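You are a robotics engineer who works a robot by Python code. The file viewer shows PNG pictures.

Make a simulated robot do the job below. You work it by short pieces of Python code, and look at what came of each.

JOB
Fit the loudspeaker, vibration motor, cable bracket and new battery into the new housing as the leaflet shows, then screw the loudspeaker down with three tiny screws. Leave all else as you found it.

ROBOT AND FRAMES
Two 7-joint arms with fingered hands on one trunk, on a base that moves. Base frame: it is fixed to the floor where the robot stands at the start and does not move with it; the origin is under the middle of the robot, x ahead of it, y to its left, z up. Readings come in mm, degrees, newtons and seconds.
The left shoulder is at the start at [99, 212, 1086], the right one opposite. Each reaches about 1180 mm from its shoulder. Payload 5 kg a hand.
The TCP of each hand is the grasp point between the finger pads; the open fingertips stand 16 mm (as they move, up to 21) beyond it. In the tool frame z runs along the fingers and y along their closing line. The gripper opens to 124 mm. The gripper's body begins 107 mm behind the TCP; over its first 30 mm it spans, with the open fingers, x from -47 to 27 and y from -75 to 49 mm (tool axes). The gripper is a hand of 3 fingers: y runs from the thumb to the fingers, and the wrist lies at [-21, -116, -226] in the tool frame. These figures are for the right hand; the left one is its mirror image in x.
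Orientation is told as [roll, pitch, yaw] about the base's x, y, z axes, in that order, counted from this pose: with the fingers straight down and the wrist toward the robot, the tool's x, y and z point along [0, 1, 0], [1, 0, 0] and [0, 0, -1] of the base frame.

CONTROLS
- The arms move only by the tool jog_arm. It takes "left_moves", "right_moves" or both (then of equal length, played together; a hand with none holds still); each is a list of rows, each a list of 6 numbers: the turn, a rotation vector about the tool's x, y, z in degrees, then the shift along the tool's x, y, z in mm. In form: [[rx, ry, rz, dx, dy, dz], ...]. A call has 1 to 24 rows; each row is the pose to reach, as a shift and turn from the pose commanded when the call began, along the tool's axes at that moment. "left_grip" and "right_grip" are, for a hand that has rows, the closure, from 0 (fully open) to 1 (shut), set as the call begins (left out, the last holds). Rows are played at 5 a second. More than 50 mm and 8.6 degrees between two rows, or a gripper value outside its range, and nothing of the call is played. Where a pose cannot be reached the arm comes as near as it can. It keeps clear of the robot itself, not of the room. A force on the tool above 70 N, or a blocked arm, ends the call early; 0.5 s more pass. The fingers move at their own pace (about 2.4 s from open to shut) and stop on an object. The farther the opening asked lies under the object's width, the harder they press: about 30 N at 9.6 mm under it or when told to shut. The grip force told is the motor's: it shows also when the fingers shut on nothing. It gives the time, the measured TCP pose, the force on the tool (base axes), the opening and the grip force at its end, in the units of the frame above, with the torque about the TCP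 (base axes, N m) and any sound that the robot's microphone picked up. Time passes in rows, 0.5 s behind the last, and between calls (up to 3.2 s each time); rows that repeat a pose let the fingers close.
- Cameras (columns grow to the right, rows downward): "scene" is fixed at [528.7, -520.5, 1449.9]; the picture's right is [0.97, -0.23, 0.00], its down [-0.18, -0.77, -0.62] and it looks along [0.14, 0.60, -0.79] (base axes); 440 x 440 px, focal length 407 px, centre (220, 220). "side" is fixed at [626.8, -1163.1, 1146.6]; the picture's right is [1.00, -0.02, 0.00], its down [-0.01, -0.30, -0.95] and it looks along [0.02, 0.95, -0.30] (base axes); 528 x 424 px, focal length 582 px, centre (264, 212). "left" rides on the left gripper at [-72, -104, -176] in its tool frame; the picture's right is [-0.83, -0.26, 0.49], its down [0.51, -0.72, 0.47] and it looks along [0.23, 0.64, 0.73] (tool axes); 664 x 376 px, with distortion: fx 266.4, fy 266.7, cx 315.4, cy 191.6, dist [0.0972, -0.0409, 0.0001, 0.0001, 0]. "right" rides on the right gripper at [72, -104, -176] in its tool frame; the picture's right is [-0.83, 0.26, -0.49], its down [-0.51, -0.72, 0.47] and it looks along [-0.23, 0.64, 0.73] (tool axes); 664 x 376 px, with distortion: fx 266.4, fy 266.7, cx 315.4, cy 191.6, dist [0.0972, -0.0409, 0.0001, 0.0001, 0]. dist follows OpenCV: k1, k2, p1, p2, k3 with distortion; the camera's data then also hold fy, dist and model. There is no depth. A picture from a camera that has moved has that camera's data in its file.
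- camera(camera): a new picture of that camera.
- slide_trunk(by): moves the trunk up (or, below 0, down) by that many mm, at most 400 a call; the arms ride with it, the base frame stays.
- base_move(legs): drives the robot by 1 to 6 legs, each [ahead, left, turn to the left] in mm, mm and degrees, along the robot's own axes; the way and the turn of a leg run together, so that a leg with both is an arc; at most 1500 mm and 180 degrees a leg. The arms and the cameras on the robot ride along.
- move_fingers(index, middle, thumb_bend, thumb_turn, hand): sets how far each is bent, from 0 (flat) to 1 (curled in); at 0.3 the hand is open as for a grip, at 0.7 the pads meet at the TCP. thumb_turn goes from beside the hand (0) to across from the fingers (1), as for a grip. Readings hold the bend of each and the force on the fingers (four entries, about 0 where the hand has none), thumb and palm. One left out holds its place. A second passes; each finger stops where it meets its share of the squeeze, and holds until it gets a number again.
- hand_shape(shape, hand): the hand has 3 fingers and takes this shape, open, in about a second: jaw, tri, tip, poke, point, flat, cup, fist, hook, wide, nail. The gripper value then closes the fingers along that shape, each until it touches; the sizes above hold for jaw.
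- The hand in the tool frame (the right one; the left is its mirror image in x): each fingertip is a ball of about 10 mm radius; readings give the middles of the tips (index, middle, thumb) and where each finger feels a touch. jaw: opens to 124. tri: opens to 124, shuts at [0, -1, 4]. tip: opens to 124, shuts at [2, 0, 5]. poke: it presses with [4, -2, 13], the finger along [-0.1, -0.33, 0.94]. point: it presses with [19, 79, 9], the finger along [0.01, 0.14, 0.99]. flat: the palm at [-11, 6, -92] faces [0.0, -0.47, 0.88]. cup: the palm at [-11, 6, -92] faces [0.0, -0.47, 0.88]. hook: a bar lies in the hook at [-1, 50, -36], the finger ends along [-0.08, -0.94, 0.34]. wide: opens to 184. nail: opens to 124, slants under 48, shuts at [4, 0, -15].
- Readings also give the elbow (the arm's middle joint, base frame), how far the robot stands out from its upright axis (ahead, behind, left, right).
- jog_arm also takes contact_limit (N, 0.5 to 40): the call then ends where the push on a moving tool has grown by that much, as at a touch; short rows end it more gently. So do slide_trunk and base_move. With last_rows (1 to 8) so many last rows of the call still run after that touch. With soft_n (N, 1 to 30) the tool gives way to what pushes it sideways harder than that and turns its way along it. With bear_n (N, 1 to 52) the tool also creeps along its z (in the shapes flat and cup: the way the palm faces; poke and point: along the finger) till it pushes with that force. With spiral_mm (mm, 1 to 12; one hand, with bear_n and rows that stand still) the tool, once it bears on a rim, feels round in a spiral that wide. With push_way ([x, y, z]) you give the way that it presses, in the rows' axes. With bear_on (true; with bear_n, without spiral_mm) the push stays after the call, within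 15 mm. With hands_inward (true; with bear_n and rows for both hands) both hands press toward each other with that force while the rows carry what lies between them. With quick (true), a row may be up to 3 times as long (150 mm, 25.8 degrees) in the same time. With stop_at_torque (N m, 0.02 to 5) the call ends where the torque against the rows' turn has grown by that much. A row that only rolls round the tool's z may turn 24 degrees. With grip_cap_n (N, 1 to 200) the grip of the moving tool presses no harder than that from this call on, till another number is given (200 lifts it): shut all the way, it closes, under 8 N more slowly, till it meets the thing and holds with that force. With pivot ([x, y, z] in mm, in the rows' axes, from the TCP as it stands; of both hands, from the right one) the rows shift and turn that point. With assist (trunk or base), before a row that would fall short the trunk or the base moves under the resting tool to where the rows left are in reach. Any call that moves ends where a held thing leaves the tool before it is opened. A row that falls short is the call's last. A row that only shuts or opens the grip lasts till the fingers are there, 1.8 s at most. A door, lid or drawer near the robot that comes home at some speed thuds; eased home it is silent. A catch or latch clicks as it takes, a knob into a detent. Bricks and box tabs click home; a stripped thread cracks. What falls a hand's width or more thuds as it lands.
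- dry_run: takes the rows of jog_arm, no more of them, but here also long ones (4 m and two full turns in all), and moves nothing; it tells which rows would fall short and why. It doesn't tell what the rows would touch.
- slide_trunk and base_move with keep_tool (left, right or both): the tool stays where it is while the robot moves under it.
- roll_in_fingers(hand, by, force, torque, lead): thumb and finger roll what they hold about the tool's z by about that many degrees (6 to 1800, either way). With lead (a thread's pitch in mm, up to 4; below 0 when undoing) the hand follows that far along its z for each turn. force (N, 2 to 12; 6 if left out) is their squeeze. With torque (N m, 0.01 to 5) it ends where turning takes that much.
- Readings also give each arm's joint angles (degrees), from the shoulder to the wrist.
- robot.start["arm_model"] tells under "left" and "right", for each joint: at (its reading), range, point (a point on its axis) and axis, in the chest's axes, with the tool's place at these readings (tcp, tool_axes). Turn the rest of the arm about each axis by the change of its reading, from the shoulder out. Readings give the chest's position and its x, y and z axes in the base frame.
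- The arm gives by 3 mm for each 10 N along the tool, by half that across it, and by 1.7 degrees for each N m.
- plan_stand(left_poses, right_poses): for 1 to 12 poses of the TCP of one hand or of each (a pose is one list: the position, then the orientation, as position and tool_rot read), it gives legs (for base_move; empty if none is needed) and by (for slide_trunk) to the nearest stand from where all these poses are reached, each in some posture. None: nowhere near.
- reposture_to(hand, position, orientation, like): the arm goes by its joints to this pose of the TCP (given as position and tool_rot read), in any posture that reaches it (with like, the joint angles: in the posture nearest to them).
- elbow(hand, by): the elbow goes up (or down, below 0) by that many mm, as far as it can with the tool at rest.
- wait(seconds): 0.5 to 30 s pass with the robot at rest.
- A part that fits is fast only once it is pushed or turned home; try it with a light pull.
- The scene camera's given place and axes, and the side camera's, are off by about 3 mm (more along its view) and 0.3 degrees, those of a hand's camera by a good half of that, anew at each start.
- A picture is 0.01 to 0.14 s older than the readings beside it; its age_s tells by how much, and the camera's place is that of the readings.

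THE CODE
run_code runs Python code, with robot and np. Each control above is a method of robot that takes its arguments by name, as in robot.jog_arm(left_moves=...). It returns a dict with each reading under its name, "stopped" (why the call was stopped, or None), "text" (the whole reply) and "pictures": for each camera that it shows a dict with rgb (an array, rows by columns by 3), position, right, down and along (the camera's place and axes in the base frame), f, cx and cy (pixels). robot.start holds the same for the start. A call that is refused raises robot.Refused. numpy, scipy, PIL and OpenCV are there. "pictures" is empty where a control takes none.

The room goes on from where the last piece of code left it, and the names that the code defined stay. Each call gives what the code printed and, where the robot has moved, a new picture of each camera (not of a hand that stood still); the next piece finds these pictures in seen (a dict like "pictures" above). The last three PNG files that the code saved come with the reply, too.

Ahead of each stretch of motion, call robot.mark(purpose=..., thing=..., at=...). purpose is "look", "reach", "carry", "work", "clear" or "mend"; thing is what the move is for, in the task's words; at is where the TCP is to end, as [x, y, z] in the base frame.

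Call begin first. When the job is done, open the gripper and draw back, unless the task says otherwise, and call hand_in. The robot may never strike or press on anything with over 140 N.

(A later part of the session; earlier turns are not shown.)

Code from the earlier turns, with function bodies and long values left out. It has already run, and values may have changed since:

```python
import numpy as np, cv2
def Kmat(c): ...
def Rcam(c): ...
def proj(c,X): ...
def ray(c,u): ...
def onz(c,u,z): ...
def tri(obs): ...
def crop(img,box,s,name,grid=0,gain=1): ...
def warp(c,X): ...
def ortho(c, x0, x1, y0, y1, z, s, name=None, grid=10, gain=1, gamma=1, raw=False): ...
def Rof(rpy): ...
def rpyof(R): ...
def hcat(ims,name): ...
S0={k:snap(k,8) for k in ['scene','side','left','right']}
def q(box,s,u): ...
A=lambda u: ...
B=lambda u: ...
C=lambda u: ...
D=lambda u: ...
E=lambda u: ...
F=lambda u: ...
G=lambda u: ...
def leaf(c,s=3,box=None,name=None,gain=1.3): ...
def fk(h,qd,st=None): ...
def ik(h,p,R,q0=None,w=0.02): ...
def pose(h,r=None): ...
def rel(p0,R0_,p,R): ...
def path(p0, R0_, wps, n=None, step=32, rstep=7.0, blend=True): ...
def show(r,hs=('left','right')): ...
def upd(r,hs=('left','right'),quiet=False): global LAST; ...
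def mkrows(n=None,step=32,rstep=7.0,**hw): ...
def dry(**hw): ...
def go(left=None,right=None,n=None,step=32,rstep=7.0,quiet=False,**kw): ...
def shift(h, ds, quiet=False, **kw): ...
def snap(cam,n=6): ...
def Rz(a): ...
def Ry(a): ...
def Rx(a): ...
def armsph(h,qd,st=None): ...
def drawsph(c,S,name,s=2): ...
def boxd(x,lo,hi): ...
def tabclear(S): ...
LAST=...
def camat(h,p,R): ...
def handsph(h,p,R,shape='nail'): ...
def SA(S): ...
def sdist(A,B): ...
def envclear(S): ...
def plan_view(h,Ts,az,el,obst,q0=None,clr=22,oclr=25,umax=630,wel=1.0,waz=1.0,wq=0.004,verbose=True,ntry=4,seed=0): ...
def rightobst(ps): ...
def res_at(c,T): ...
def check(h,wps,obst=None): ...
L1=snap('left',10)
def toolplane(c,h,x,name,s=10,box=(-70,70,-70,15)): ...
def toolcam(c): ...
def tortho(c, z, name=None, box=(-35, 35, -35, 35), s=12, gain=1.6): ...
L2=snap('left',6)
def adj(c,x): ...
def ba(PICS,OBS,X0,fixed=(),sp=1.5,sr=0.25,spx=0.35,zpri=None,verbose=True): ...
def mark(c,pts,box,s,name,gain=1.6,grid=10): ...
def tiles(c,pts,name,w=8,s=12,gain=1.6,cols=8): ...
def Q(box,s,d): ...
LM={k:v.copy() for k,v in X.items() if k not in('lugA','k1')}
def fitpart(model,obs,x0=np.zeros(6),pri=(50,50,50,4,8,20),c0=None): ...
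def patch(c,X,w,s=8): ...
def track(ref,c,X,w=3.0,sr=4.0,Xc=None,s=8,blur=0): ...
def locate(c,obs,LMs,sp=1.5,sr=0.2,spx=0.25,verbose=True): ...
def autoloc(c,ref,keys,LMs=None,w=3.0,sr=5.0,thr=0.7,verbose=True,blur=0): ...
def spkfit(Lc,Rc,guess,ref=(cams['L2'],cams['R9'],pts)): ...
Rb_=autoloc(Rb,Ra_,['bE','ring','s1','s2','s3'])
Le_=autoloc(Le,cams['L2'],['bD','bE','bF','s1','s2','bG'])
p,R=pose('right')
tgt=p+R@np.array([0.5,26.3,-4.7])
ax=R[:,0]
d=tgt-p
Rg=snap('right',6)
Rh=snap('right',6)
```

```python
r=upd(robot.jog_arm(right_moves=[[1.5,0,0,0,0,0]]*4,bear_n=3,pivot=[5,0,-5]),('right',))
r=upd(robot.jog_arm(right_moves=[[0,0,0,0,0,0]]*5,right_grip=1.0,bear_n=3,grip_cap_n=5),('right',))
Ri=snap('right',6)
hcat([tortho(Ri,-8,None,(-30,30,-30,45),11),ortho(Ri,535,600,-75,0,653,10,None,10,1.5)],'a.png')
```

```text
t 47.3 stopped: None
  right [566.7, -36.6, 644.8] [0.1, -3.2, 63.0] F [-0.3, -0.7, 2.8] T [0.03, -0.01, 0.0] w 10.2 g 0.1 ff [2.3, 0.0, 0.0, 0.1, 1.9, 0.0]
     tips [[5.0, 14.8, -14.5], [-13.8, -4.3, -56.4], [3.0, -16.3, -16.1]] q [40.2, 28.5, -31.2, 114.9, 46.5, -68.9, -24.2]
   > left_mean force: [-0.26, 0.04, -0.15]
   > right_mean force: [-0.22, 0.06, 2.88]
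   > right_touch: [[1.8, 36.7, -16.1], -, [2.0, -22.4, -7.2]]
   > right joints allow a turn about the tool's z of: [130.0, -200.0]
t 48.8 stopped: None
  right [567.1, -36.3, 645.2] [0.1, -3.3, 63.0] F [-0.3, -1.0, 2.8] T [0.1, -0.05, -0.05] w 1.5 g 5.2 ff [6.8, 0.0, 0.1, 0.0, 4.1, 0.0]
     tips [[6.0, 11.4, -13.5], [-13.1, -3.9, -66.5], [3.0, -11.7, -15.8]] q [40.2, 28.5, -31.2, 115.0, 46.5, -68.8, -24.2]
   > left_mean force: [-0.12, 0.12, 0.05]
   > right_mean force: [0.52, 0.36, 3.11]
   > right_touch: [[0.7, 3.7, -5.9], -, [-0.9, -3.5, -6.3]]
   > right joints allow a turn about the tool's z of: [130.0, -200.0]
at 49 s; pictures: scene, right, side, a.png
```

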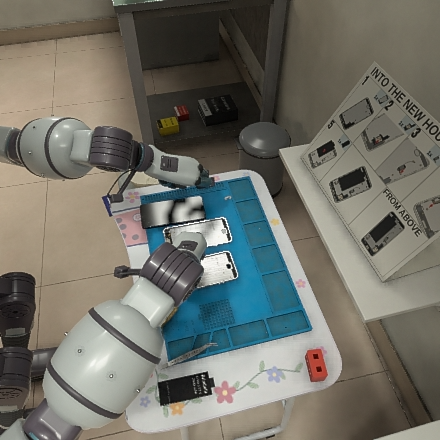

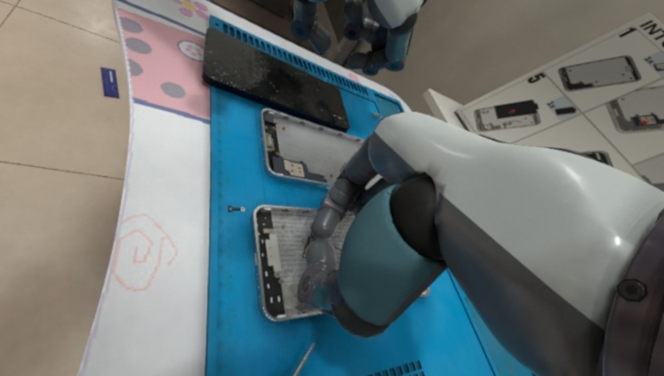

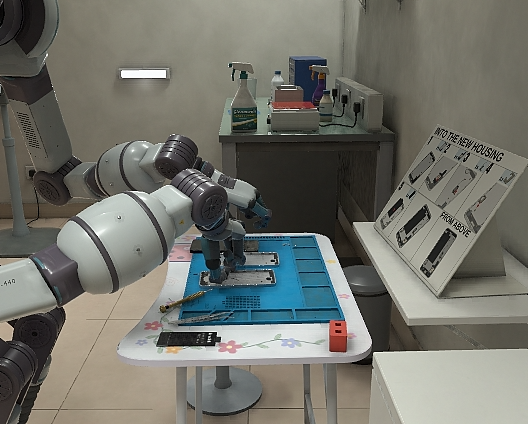

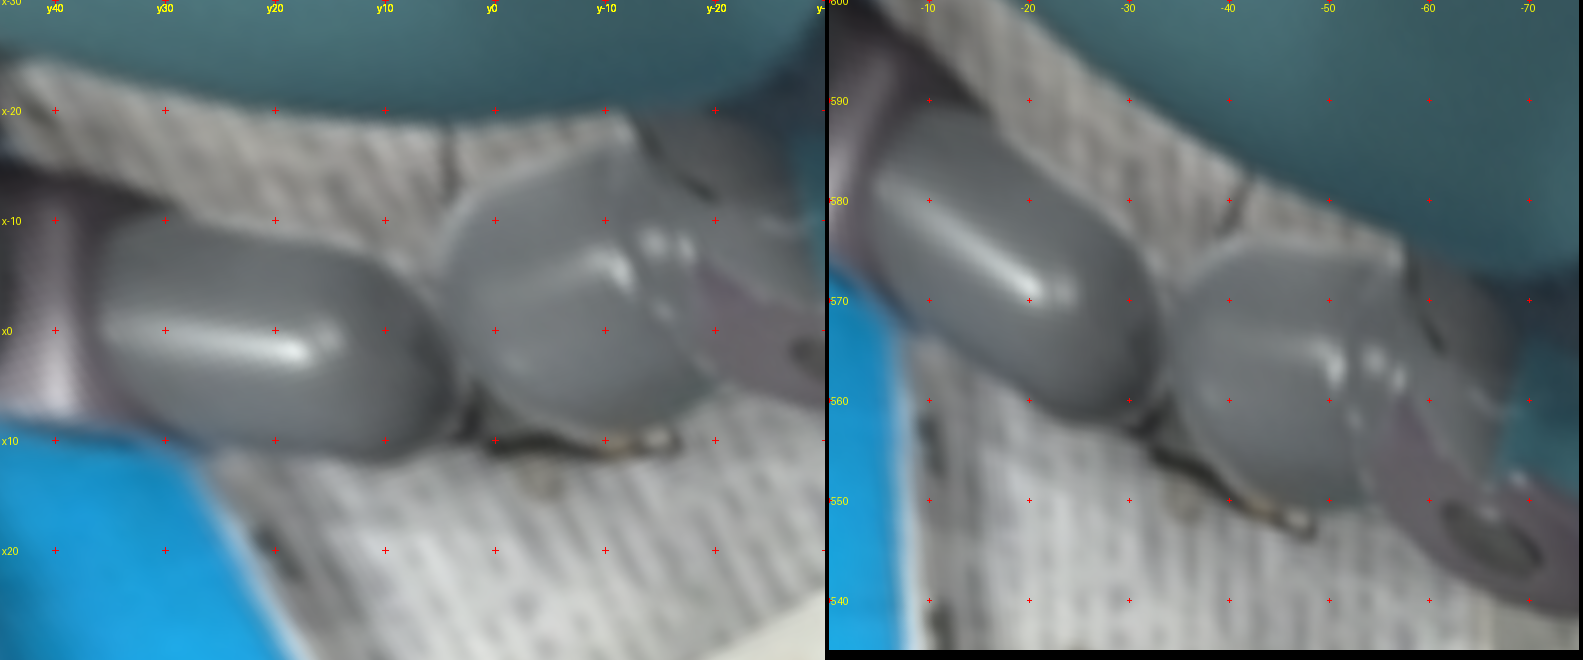

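```python
robot.mark(purpose='carry',thing='vibration motor',at=[609,39.5,651])
r=shift('right',[[0,0,4],[0,0,11],[0,0,19]])
wr=[(np.array([590,5,668.]),Rof([0,-2,74])),(np.array([609,39.5,657.]),Rof([0,-1.5,84]))]
check('right',wr)
if not r['stopped'] and min(r['right_finger forces'][0],r['right_finger forces'][4])>2:
    r=go(right=wr,n=7)
Rj=snap('right',6); Lj=snap('left',6)
Lj_=autoloc(Lj,Le_,['bD','bE','bF','s1','s2','bA','bB'])
hcat([crop(Lj['rgb'],(420,0,560,110),8,None,10,2.2),crop(Rj['rgb'],(230,170,350,290),6,None,10,2)],'a.png')
```

```text
t 49.8 stopped: None
  right [566.4, -37.1, 664.0] [0.1, -3.2, 63.0] F [-0.8, 0.6, -0.3] T [-0.03, 0.03, 0.03] w 1.0 g 4.7 ff [4.4, 0.1, 0.0, 0.0, 4.1, 0.0]
     tips [[5.9, 10.1, -13.7], [-11.7, -4.4, -67.8], [3.0, -11.7, -15.8]] q [41.0, 28.8, -30.9, 116.6, 46.8, -70.6, -22.8]
   > right_touch: [[0.1, 2.8, -4.9], -, [-0.7, -5.0, -5.9]]
   > right joints allow a turn about the tool's z of: [140.0, -200.0]
ikerr,arm-env,hand-env,other: [(0, 94, 12, 74), (0, 93, 12, 51), (0, 90, 9, 31), (0, 90, 4, 16)] [ 54.11  21.45 -39.21 102.47  57.11 -76.59 -40.47]
t 51.6 stopped: None
  right [609.4, 40.0, 655.9] [-0.1, -1.3, 84.2] F [1.0, -0.3, 0.1] T [0.02, -0.01, 0.0] w 1.0 g 5.0 ff [4.3, 0.0, 0.0, 0.0, 4.0, 0.0]
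     tips [[5.9, 10.1, -13.7], [-11.7, -4.4, -67.8], [3.0, -11.7, -15.8]] q [54.6, 21.7, -40.2, 102.2, 57.2, -76.0, -40.3]
   > right_touch: [[0.9, 3.1, -4.9], -, [0.4, -4.0, -5.4]]
   > right joints allow a turn about the tool's z of: [80.0, -170.0]
loc [ 0.13 -0.43  0.4  -0.06 -0.   -0.02] {'bD': [-0.0, -0.0], 'bE': [-0.0, 0.0], 'bF': [0.1, 0.1], 's1': [-0.1, 0.0], 's2': [-0.0, -0.0], 'bA': [0.1, -0.0], 'bB': [-0.0, -0.0]}
at 52 s; pictures: scene, right, side, a.png
```

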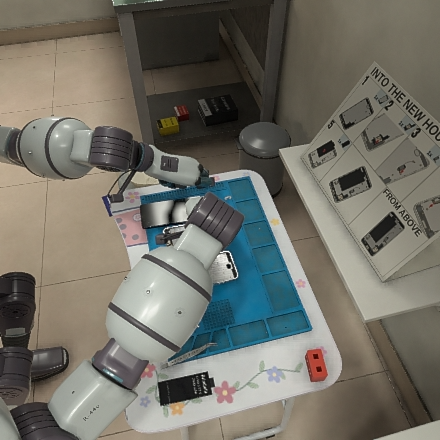

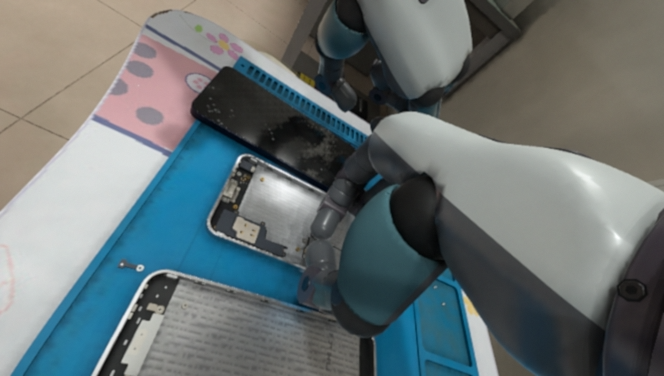

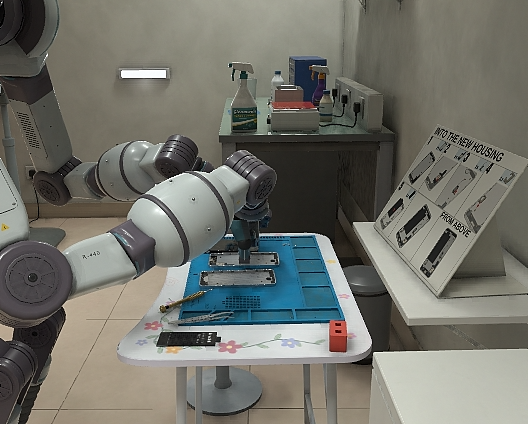

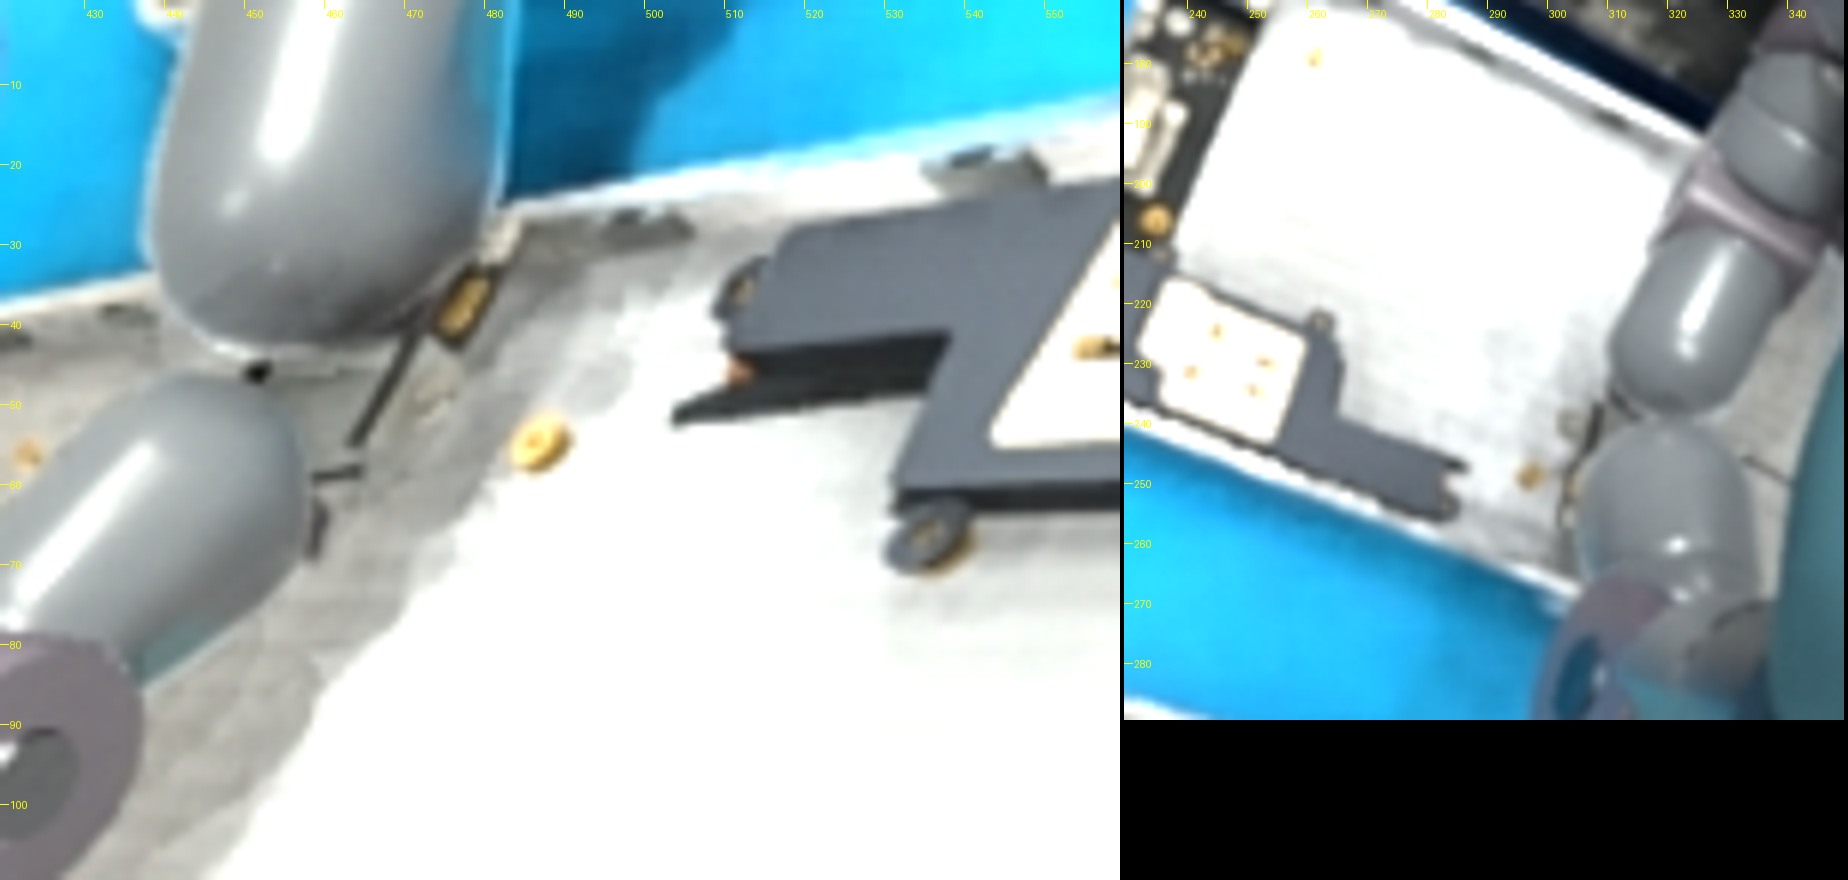

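```python
LM['pA']=onz(Le_,proj(Le_,LM['bA']+[0,0,.5]),651.8)
# speaker contacts as landmarks
for k,xy in dict(k1=(551.7,36.5),k2=(551.0,30.2),k3=(559,35),k4=(559,31.2)).items(): LM[k]=onz(Le_,proj(Le_,np.array([*xy,651.5])),654.0)
Rj_=autoloc(Rj,Le_,['bE','bF','bD','bG','k1','k2','k3'],w=3,sr=5,thr=0.55,blur=0.4)
hcat([mark(Lj_,{'g':LM['bG']},(450,20,500,70),16,None,1.6),mark(Rj_,{k:LM[k] for k in ('bG','bC')},(275,220,345,270),14,None,1.6)],'a.png')
tiles(Rj_,{k:LM[k] for k in ['bE','bF','bD','bG','k1','k2','k3','pA']},'b.png',6,16,1.4)
```

```text
loc [ 0.94  3.85 -1.24  0.12 -0.06  0.77] {'bE': [-0.5, 0.3], 'bF': [0.7, -0.9], 'bD': [-0.5, 0.2], 'bG': [-0.6, -1.7], 'k1': [0.4, -0.1], 'k2': [0.0, 0.1], 'k3': [0.4, 0.4]}
at 52 s; pictures: a.png, b.png
```

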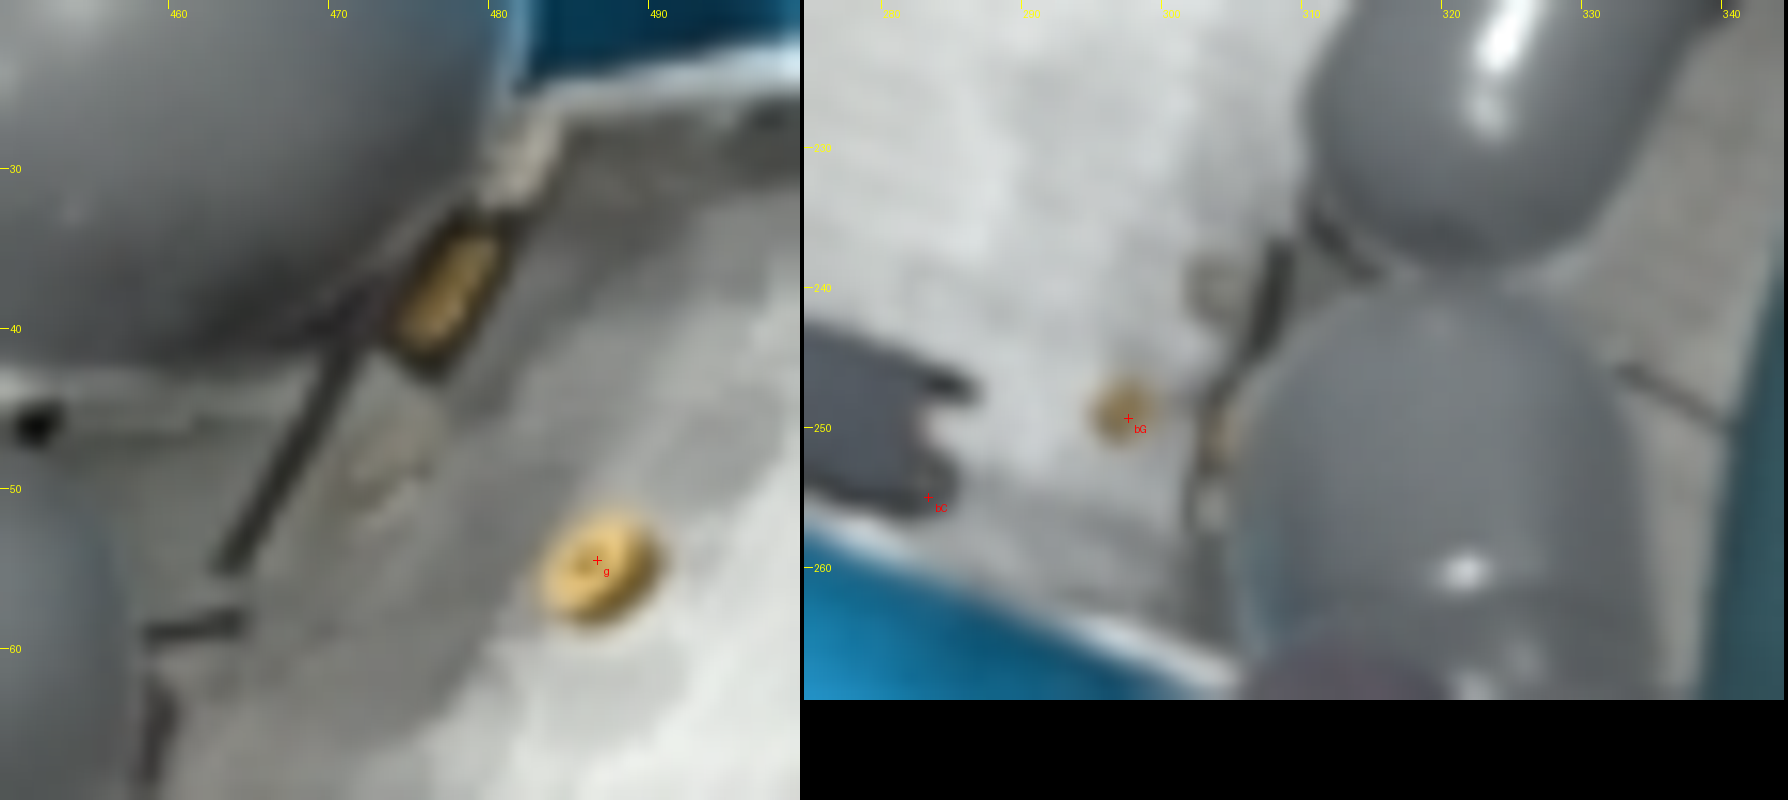

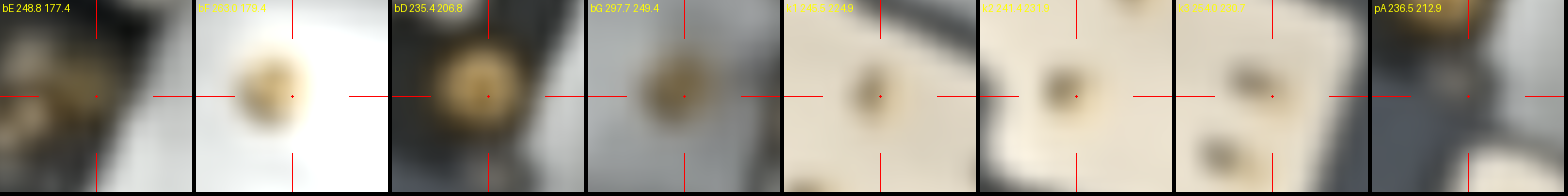

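```python
def pin(c,X,u):
    # shift the camera sideways so that X falls on pixel u
    d=dict(c); r_=ray(c,u); v=np.array(X)-c['position']; d['position']=c['position']+(v-r_*(v@r_)); return d
Lp=pin(Lj_,LM['bG'],(486.1,54.2)); Rp=pin(Rj,LM['bG'],(297.6,248.4)); print(Rp['position']-Rj['position'])
lug,e=tri([(Lp,(473.1,48.1)),(Rp,(303.9,240.2))]); print(lug-LM['bG'],e)
pad,e=tri([(Lp,(477.5,37.6)),(Rp,(304.1,251.0))]); print(pad-lug,e)
hcat([ortho(Lp,585,630,20,55,z,16,None,10,1.6) for z in (lug[2],)]+[ortho(Rp,585,630,20,55,lug[2],16,None,10,1.6),ortho(Rb_,545,590,-45,-10,651.6,16,None,10,1.6)],'a.png')
```

```text
[-0.8   3.12  1.37]
[-1.12  2.09 11.35] [array([-0.39,  0.07]), array([-0.23,  0.07])]
[ 3.19 -6.85 -2.03] [array([ 0.33, -0.11]), array([ 0.18, -0.09])]
at 52 s; pictures: a.png
```

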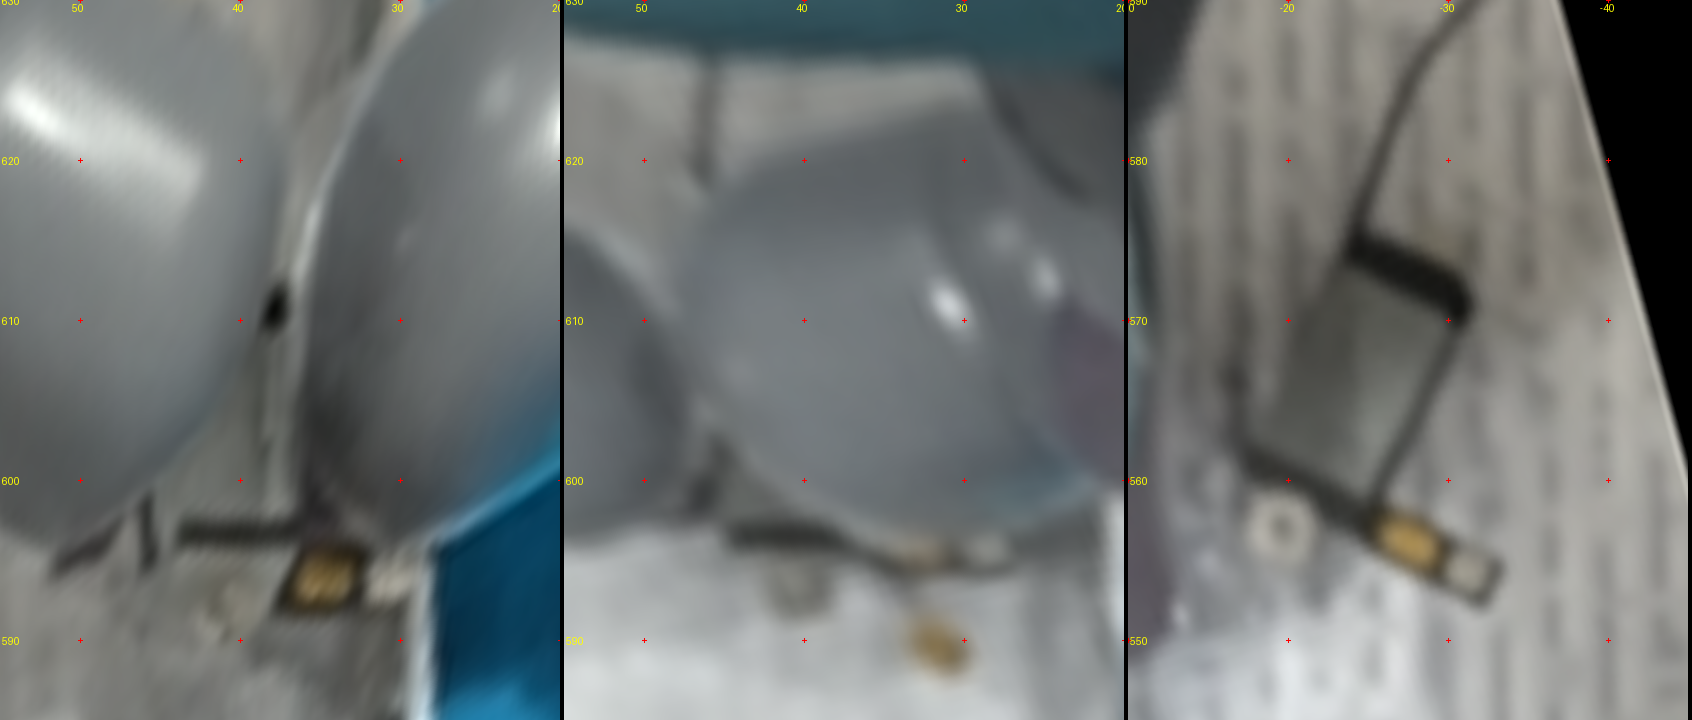

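```python
r=shift('right',[[1.1,-1.7,-1.5,0,0,1.5]]+[[1.1,-1.7,-1.5-i,0,0,1.5] for i in range(1,8)],contact_limit=1.5)
Rk=snap('right',6); Lk=snap('left',6)
Lk_=autoloc(Lk,Le_,['bD','bE','bF','s1','s2','bA','bB'])
hcat([mark(Lk_,{'g':LM['bG']},(450,20,500,70),16,None,1.6),mark(Rk,{k:LM[k]-[-0.8,3.1,1.4] for k in ('bG','bC')},(275,220,345,270),14,None,1.6)],'a.png')
```

```text
t 53.7 stopped: stopped in row 8 (right hand): the force on the tool changed by as much as was asked; the commanded pose now lies on the row's line, as far along as the tool got
  right [610.4, 38.5, 650.1] [-0.1, -1.4, 85.8] F [-0.3, 0.2, -0.5] T [0.0, -0.02, -0.02] w 0.9 g 4.9 ff [4.4, 0.0, 0.0, 0.0, 4.8, 0.0]
     tips [[5.6, 10.4, -13.6], [-12.9, -4.0, -69.7], [3.0, -11.7, -15.8]] q [54.9, 21.7, -40.4, 101.0, 58.4, -75.9, -42.5]
   > right_touch: [[-0.5, 4.0, -5.5], -, [-2.2, -5.1, -5.4]]
   > right joints allow a turn about the tool's z of: [90.0, -170.0]
   > stopped in row 8 (right hand): the force on the tool changed by as much as was asked; the commanded pose now lies on the row's line, as far along as the tool got
loc [ 0.25 -0.44  0.36 -0.06 -0.   -0.01] {'bD': [-0.1, 0.0], 'bE': [-0.0, 0.0], 'bF': [0.1, 0.0], 's1': [-0.0, -0.0], 's2': [-0.0, 0.0], 'bA': [0.1, -0.0], 'bB': [-0.0, -0.0]}
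at 54 s; pictures: scene, right, side, a.png
```

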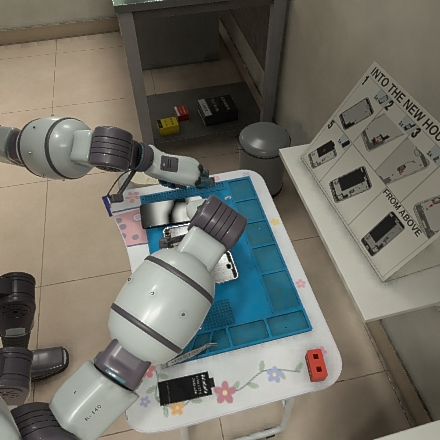

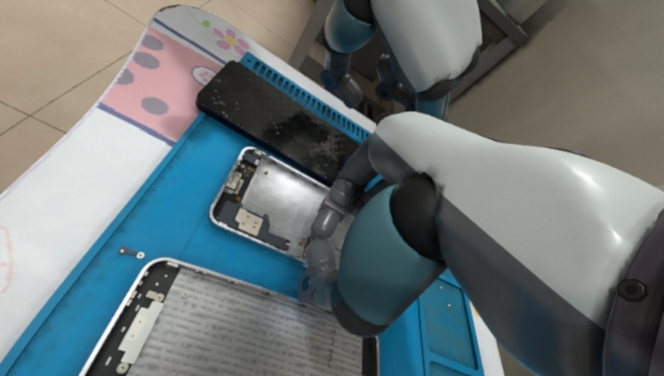

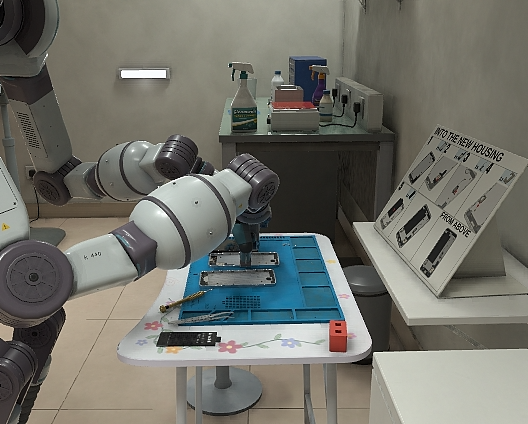

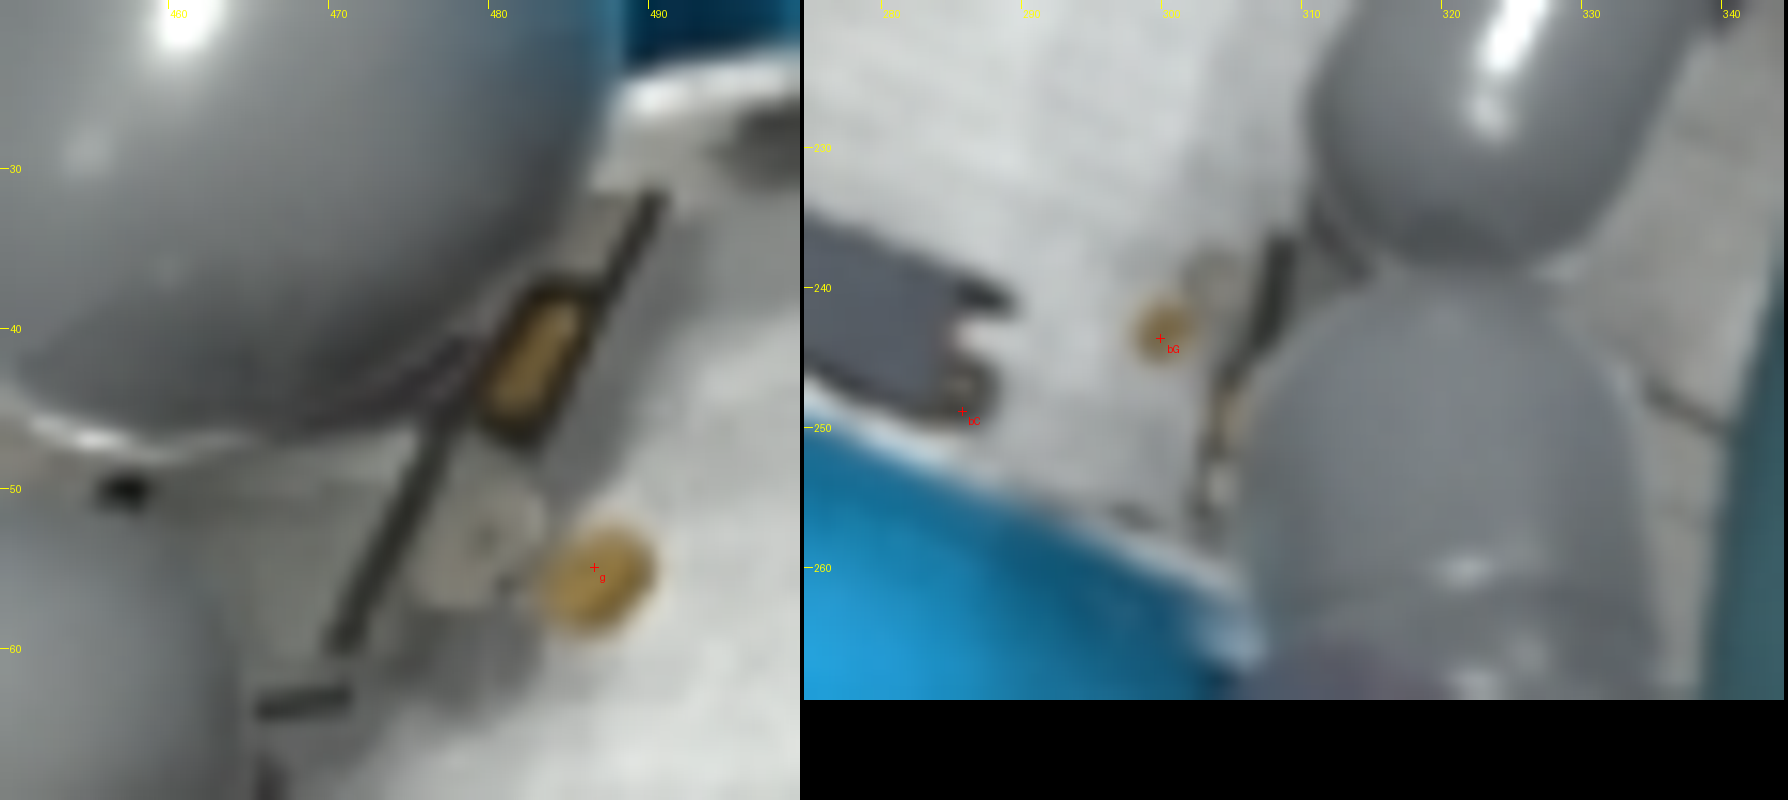

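```python
Lp=pin(Lk_,LM['bG'],(485.8,54.7)); Rp=pin(Rk,LM['bG'],(300.0,242.3))
lug,e=tri([(Lp,(479.3,52.8)),(Rp,(303.7,239.9))]); d=lug-LM['bG']; print(d,e)
if np.hypot(d[0],d[1])<0.6:
    r=shift('right',[[0,0,0],[0,0,0],[0,0,0.5]],right_grip=0.9)
    Ll=snap('left',6); Ll_=autoloc(Ll,Le_,['bD','bE','bF','s1','s2','bA','bB'])
    mark(Ll_,{'g':LM['bG']},(430,10,520,90),12,'a.png',1.6)
```

```text
[0.85 0.81 4.09] [array([-0.09, -0.  ]), array([-0.09,  0.04])]
at 54 s; pictures: none, as the robot has not moved
```

```python
r=shift('right',[[-0.6,-0.6,0.2],[-0.6,-0.6,0.2]])
Lk2=snap('left',4)
r=shift('right',[[0,0,0],[0,0,0],[0,0,0.5]],right_grip=0.89)
Ll=snap('left',6); Ll_=autoloc(Ll,Le_,['bD','bE','bF','s1','s2','bA','bB'])
hcat([mark(c,{'g':LM['bG']},(440,20,510,80),12,None,1.6) for c in (Lk2,Ll_)],'a.png')
```

```text
t 54.3 stopped: None
  right [609.1, 37.8, 651.6] [-0.2, -1.4, 85.8] F [0.1, 0.5, 0.2] T [-0.01, 0.03, 0.02] w 0.9 g 5.3 ff [4.4, 0.0, 0.0, 0.0, 4.8, 0.0]
     tips [[5.6, 10.4, -13.6], [-12.9, -4.0, -69.7], [3.0, -11.7, -15.8]] q [54.8, 21.9, -40.4, 101.3, 58.4, -75.9, -42.5]
   > right_touch: [[0.3, 4.2, -5.5], -, [-2.1, -4.9, -5.6]]
   > right joints allow a turn about the tool's z of: [90.0, -170.0]
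t 56.2 stopped: None
  right [608.2, 37.9, 650.4] [-0.1, -1.4, 85.8] F [-0.2, -0.4, 0.6] T [0.0, 0.03, 0.01] w 15.9 g 0.1 ff [0.1, 0.0, 0.0, 0.1, 0.1, 0.0]
     tips [[4.5, 17.9, -14.3], [-13.1, -5.5, -56.8], [2.9, -17.8, -17.0]] q [54.8, 21.9, -40.4, 101.3, 58.5, -75.9, -42.4]
   > right joints allow a turn about the tool's z of: [90.0, -170.0]
loc [ 0.1  -0.48  0.52 -0.06 -0.    0.01] {'bD': [-0.0, 0.0], 'bE': [-0.1, -0.0], 'bF': [0.1, 0.1], 's1': [0.0, -0.0], 's2': [-0.0, -0.0], 'bA': [0.0, -0.0], 'bB': [-0.0, -0.0]}
at 56 s; pictures: scene, right, side, a.png
```

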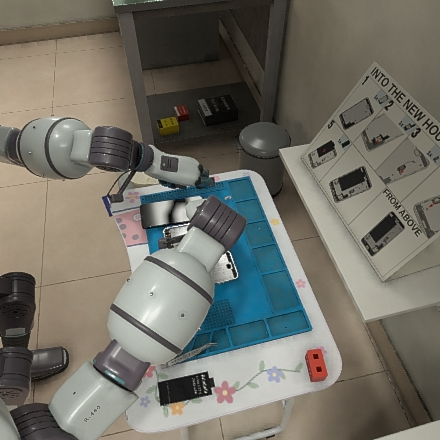

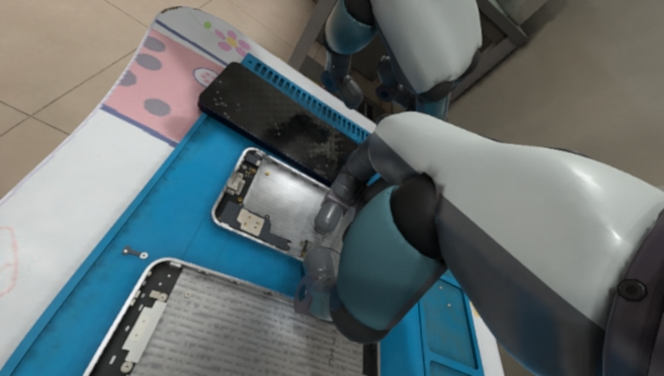

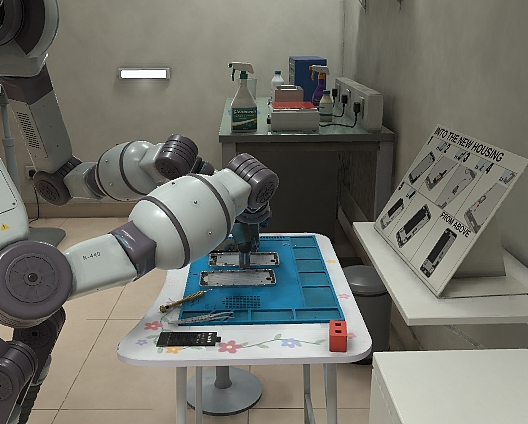

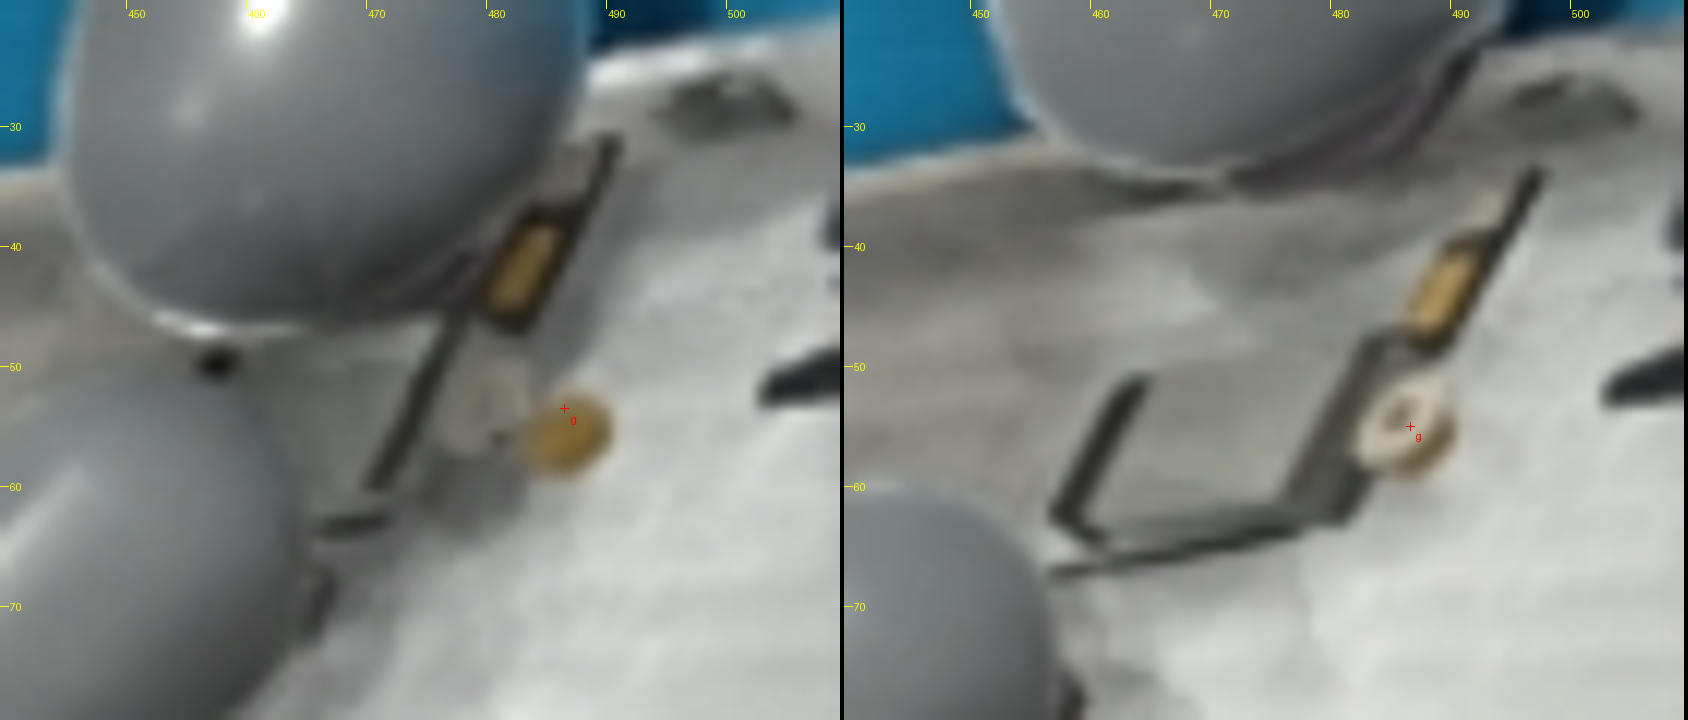

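```python
Rp_=Rof([0,9,86]); tp=np.array(LAST['right_fingertips'][0]); tg=np.array([606.5,41.5,666])-Rp_@tp; print(tg)
robot.mark(purpose='work',thing='vibration motor',at=[float(v) for v in tg-[0,0,3]])
p,R=pose('right')
r=go(right=[(p+[0,-5,6],Rof([0,4,86])),(tg,Rp_)],n=3)
r=upd(robot.jog_arm(right_moves=[[0,0,0,0,0,0]]*6,bear_n=7),('right',))
Lm=snap('left',6); Lm_=autoloc(Lm,Le_,['bD','bE','bF','s1','s2','bA','bB'])
mark(Lm_,{'g':LM['bG']},(430,10,520,90),12,'a.png',1.6)
```

```text
[609.6   21.32 654.68]
t 57.1 stopped: None
  right [611.2, 21.7, 655.8] [-0.1, 9.0, 85.8] F [-0.1, 0.5, 0.1] T [0.0, -0.03, 0.02] w 15.9 g 0.0 ff [0.2, 0.1, 0.0, 0.0, 0.0, 0.0]
     tips [[4.5, 17.9, -14.3], [-13.1, -5.5, -56.8], [2.9, -17.8, -17.0]] q [59.0, 21.6, -44.4, 101.5, 52.8, -83.4, -36.8]
   > right joints allow a turn about the tool's z of: [80.0, -160.0]
t 58.6 stopped: None
  right [611.8, 22.7, 651.1] [0.0, 8.6, 85.7] F [-0.2, 2.1, 6.3] T [0.13, 0.05, -0.05] w 14.2 g 0.1 ff [7.2, 0.1, 0.1, 0.1, 0.0, 0.1]
     tips [[4.5, 16.0, -14.9], [-13.1, -5.5, -56.8], [2.9, -17.8, -17.0]] q [58.6, 21.6, -44.3, 100.9, 52.9, -82.7, -37.3]
   > left_mean force: [-0.3, -0.01, 0.1]
   > right_mean force: [0.57, 0.93, 3.98]
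   > right_touch: [[9.4, 18.1, -5.7], -, -]
   > right joints allow a turn about the tool's z of: [80.0, -150.0]
loc [ 0.19 -0.37  0.49 -0.06  0.01 -0.  ] {'bD': [-0.0, -0.0], 'bE': [-0.1, 0.0], 'bF': [0.1, 0.1], 's1': [-0.1, 0.0], 's2': [-0.0, -0.0], 'bA': [0.1, -0.0], 'bB': [-0.0, -0.0]}
at 59 s; pictures: scene, right, side, a.png
```

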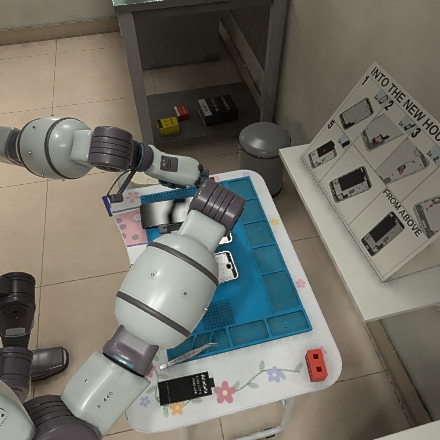

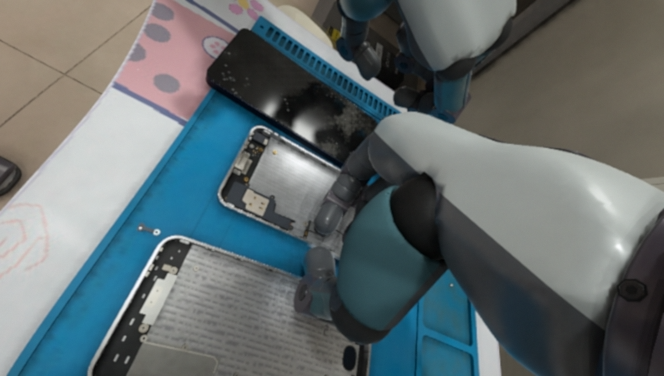

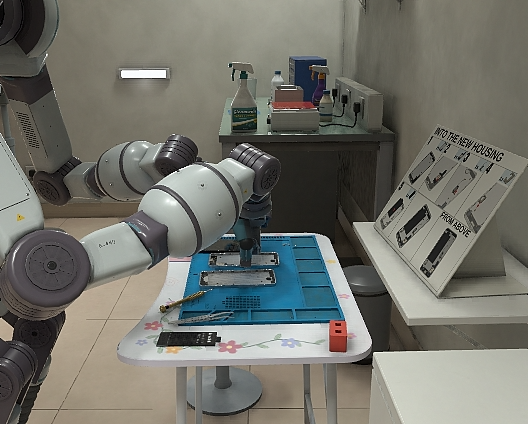

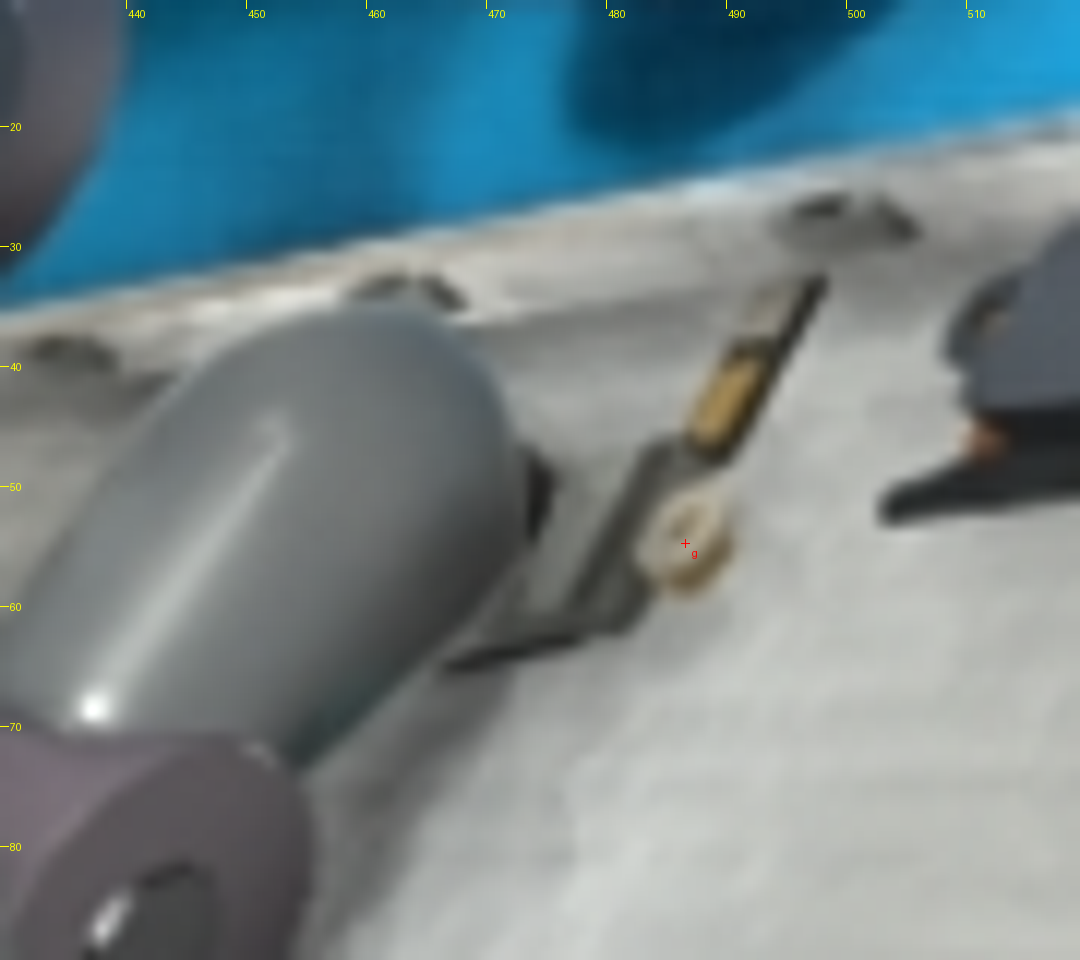

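```python
def bestik(h,p,R,n=8):
    rs=np.random.RandomState(1); out=[]; qc=np.array(LAST[h+'_joint angles'])
    for k in range(n):
        qq,e=ik(h,np.array(p,float),R,qc+(rs.randn(7)*30 if k else 0),w=0.01); out.append((round(e,1),np.abs(qq-qc).sum(),qq))
    out.sort(key=lambda o:(o[0],o[1])); return out[0]
for h in ('left','right'):
    for nm,p,ys in (('pick',[703,164,644],(13,-167,-77,103)),('place',[556,87,648],(1,181,-89,91))):
        for y in ys:
            e,_,qq=bestik(h,p,Rof([0,0,y]),4); print(h,nm,y,e,qq.round(),round(envclear(armsph(h,qq)).min()))
hcat([ortho(c,685,735,145,185,650,14,None,10,1.7) for c in (S0['left'],L1,L2)],'a.png')
```

```text
left pick 13 0.0 [ 37.  -1.  -6. 108. -11. -79.  18.] 57
left pick -167 0.0 [  79.   23.  -53.   67.   76. -114. -130.] 67
left pick -77 0.0 [ 52.  22. -16.  90.  59. -86. -59.] 104
left pick 103 0.0 [  51.  -15.   -3.   86.  -52. -114.   93.] 75
left place 1 0.0 [ 24.  10. -21. 125.  -8. -82.  24.] 98
left place 181 0.0 [  71.   27.  -60.   93.   80. -114. -119.] 129
left place -89 0.0 [ 42.  26. -23. 110.  60. -87. -54.] 89
left place 91 0.0 [  32.  -18.  -16.  107.  -58. -114.   85.] 76
right pick 13 0.0 [ 51.  -3. -39.  92.  -6. -77.  28.] 63
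right pick -167 0.0 [  88.  -15.  -59.   33.   59. -114. -148.] 77
right pick -77 0.0 [  88.   -6.  -85.   64.   37. -114.  144.] 157
right pick 103 0.0 [ 70.   4. -45.  71.  62. -80. -62.] 110
right place 1 0.0 [ 32.   1. -39. 115. -20. -86.  35.] 84
right place 181 0.0 [  74.    9.  -63.   82.   75. -114. -114.] 121
right place -89 6.4 [ 119.   -5. -129.   93.   90.  -88. -171.] 165
right place 91 0.0 [ 54.  19. -45. 105.  55. -78. -40.] 84
at 59 s; pictures: a.png
```

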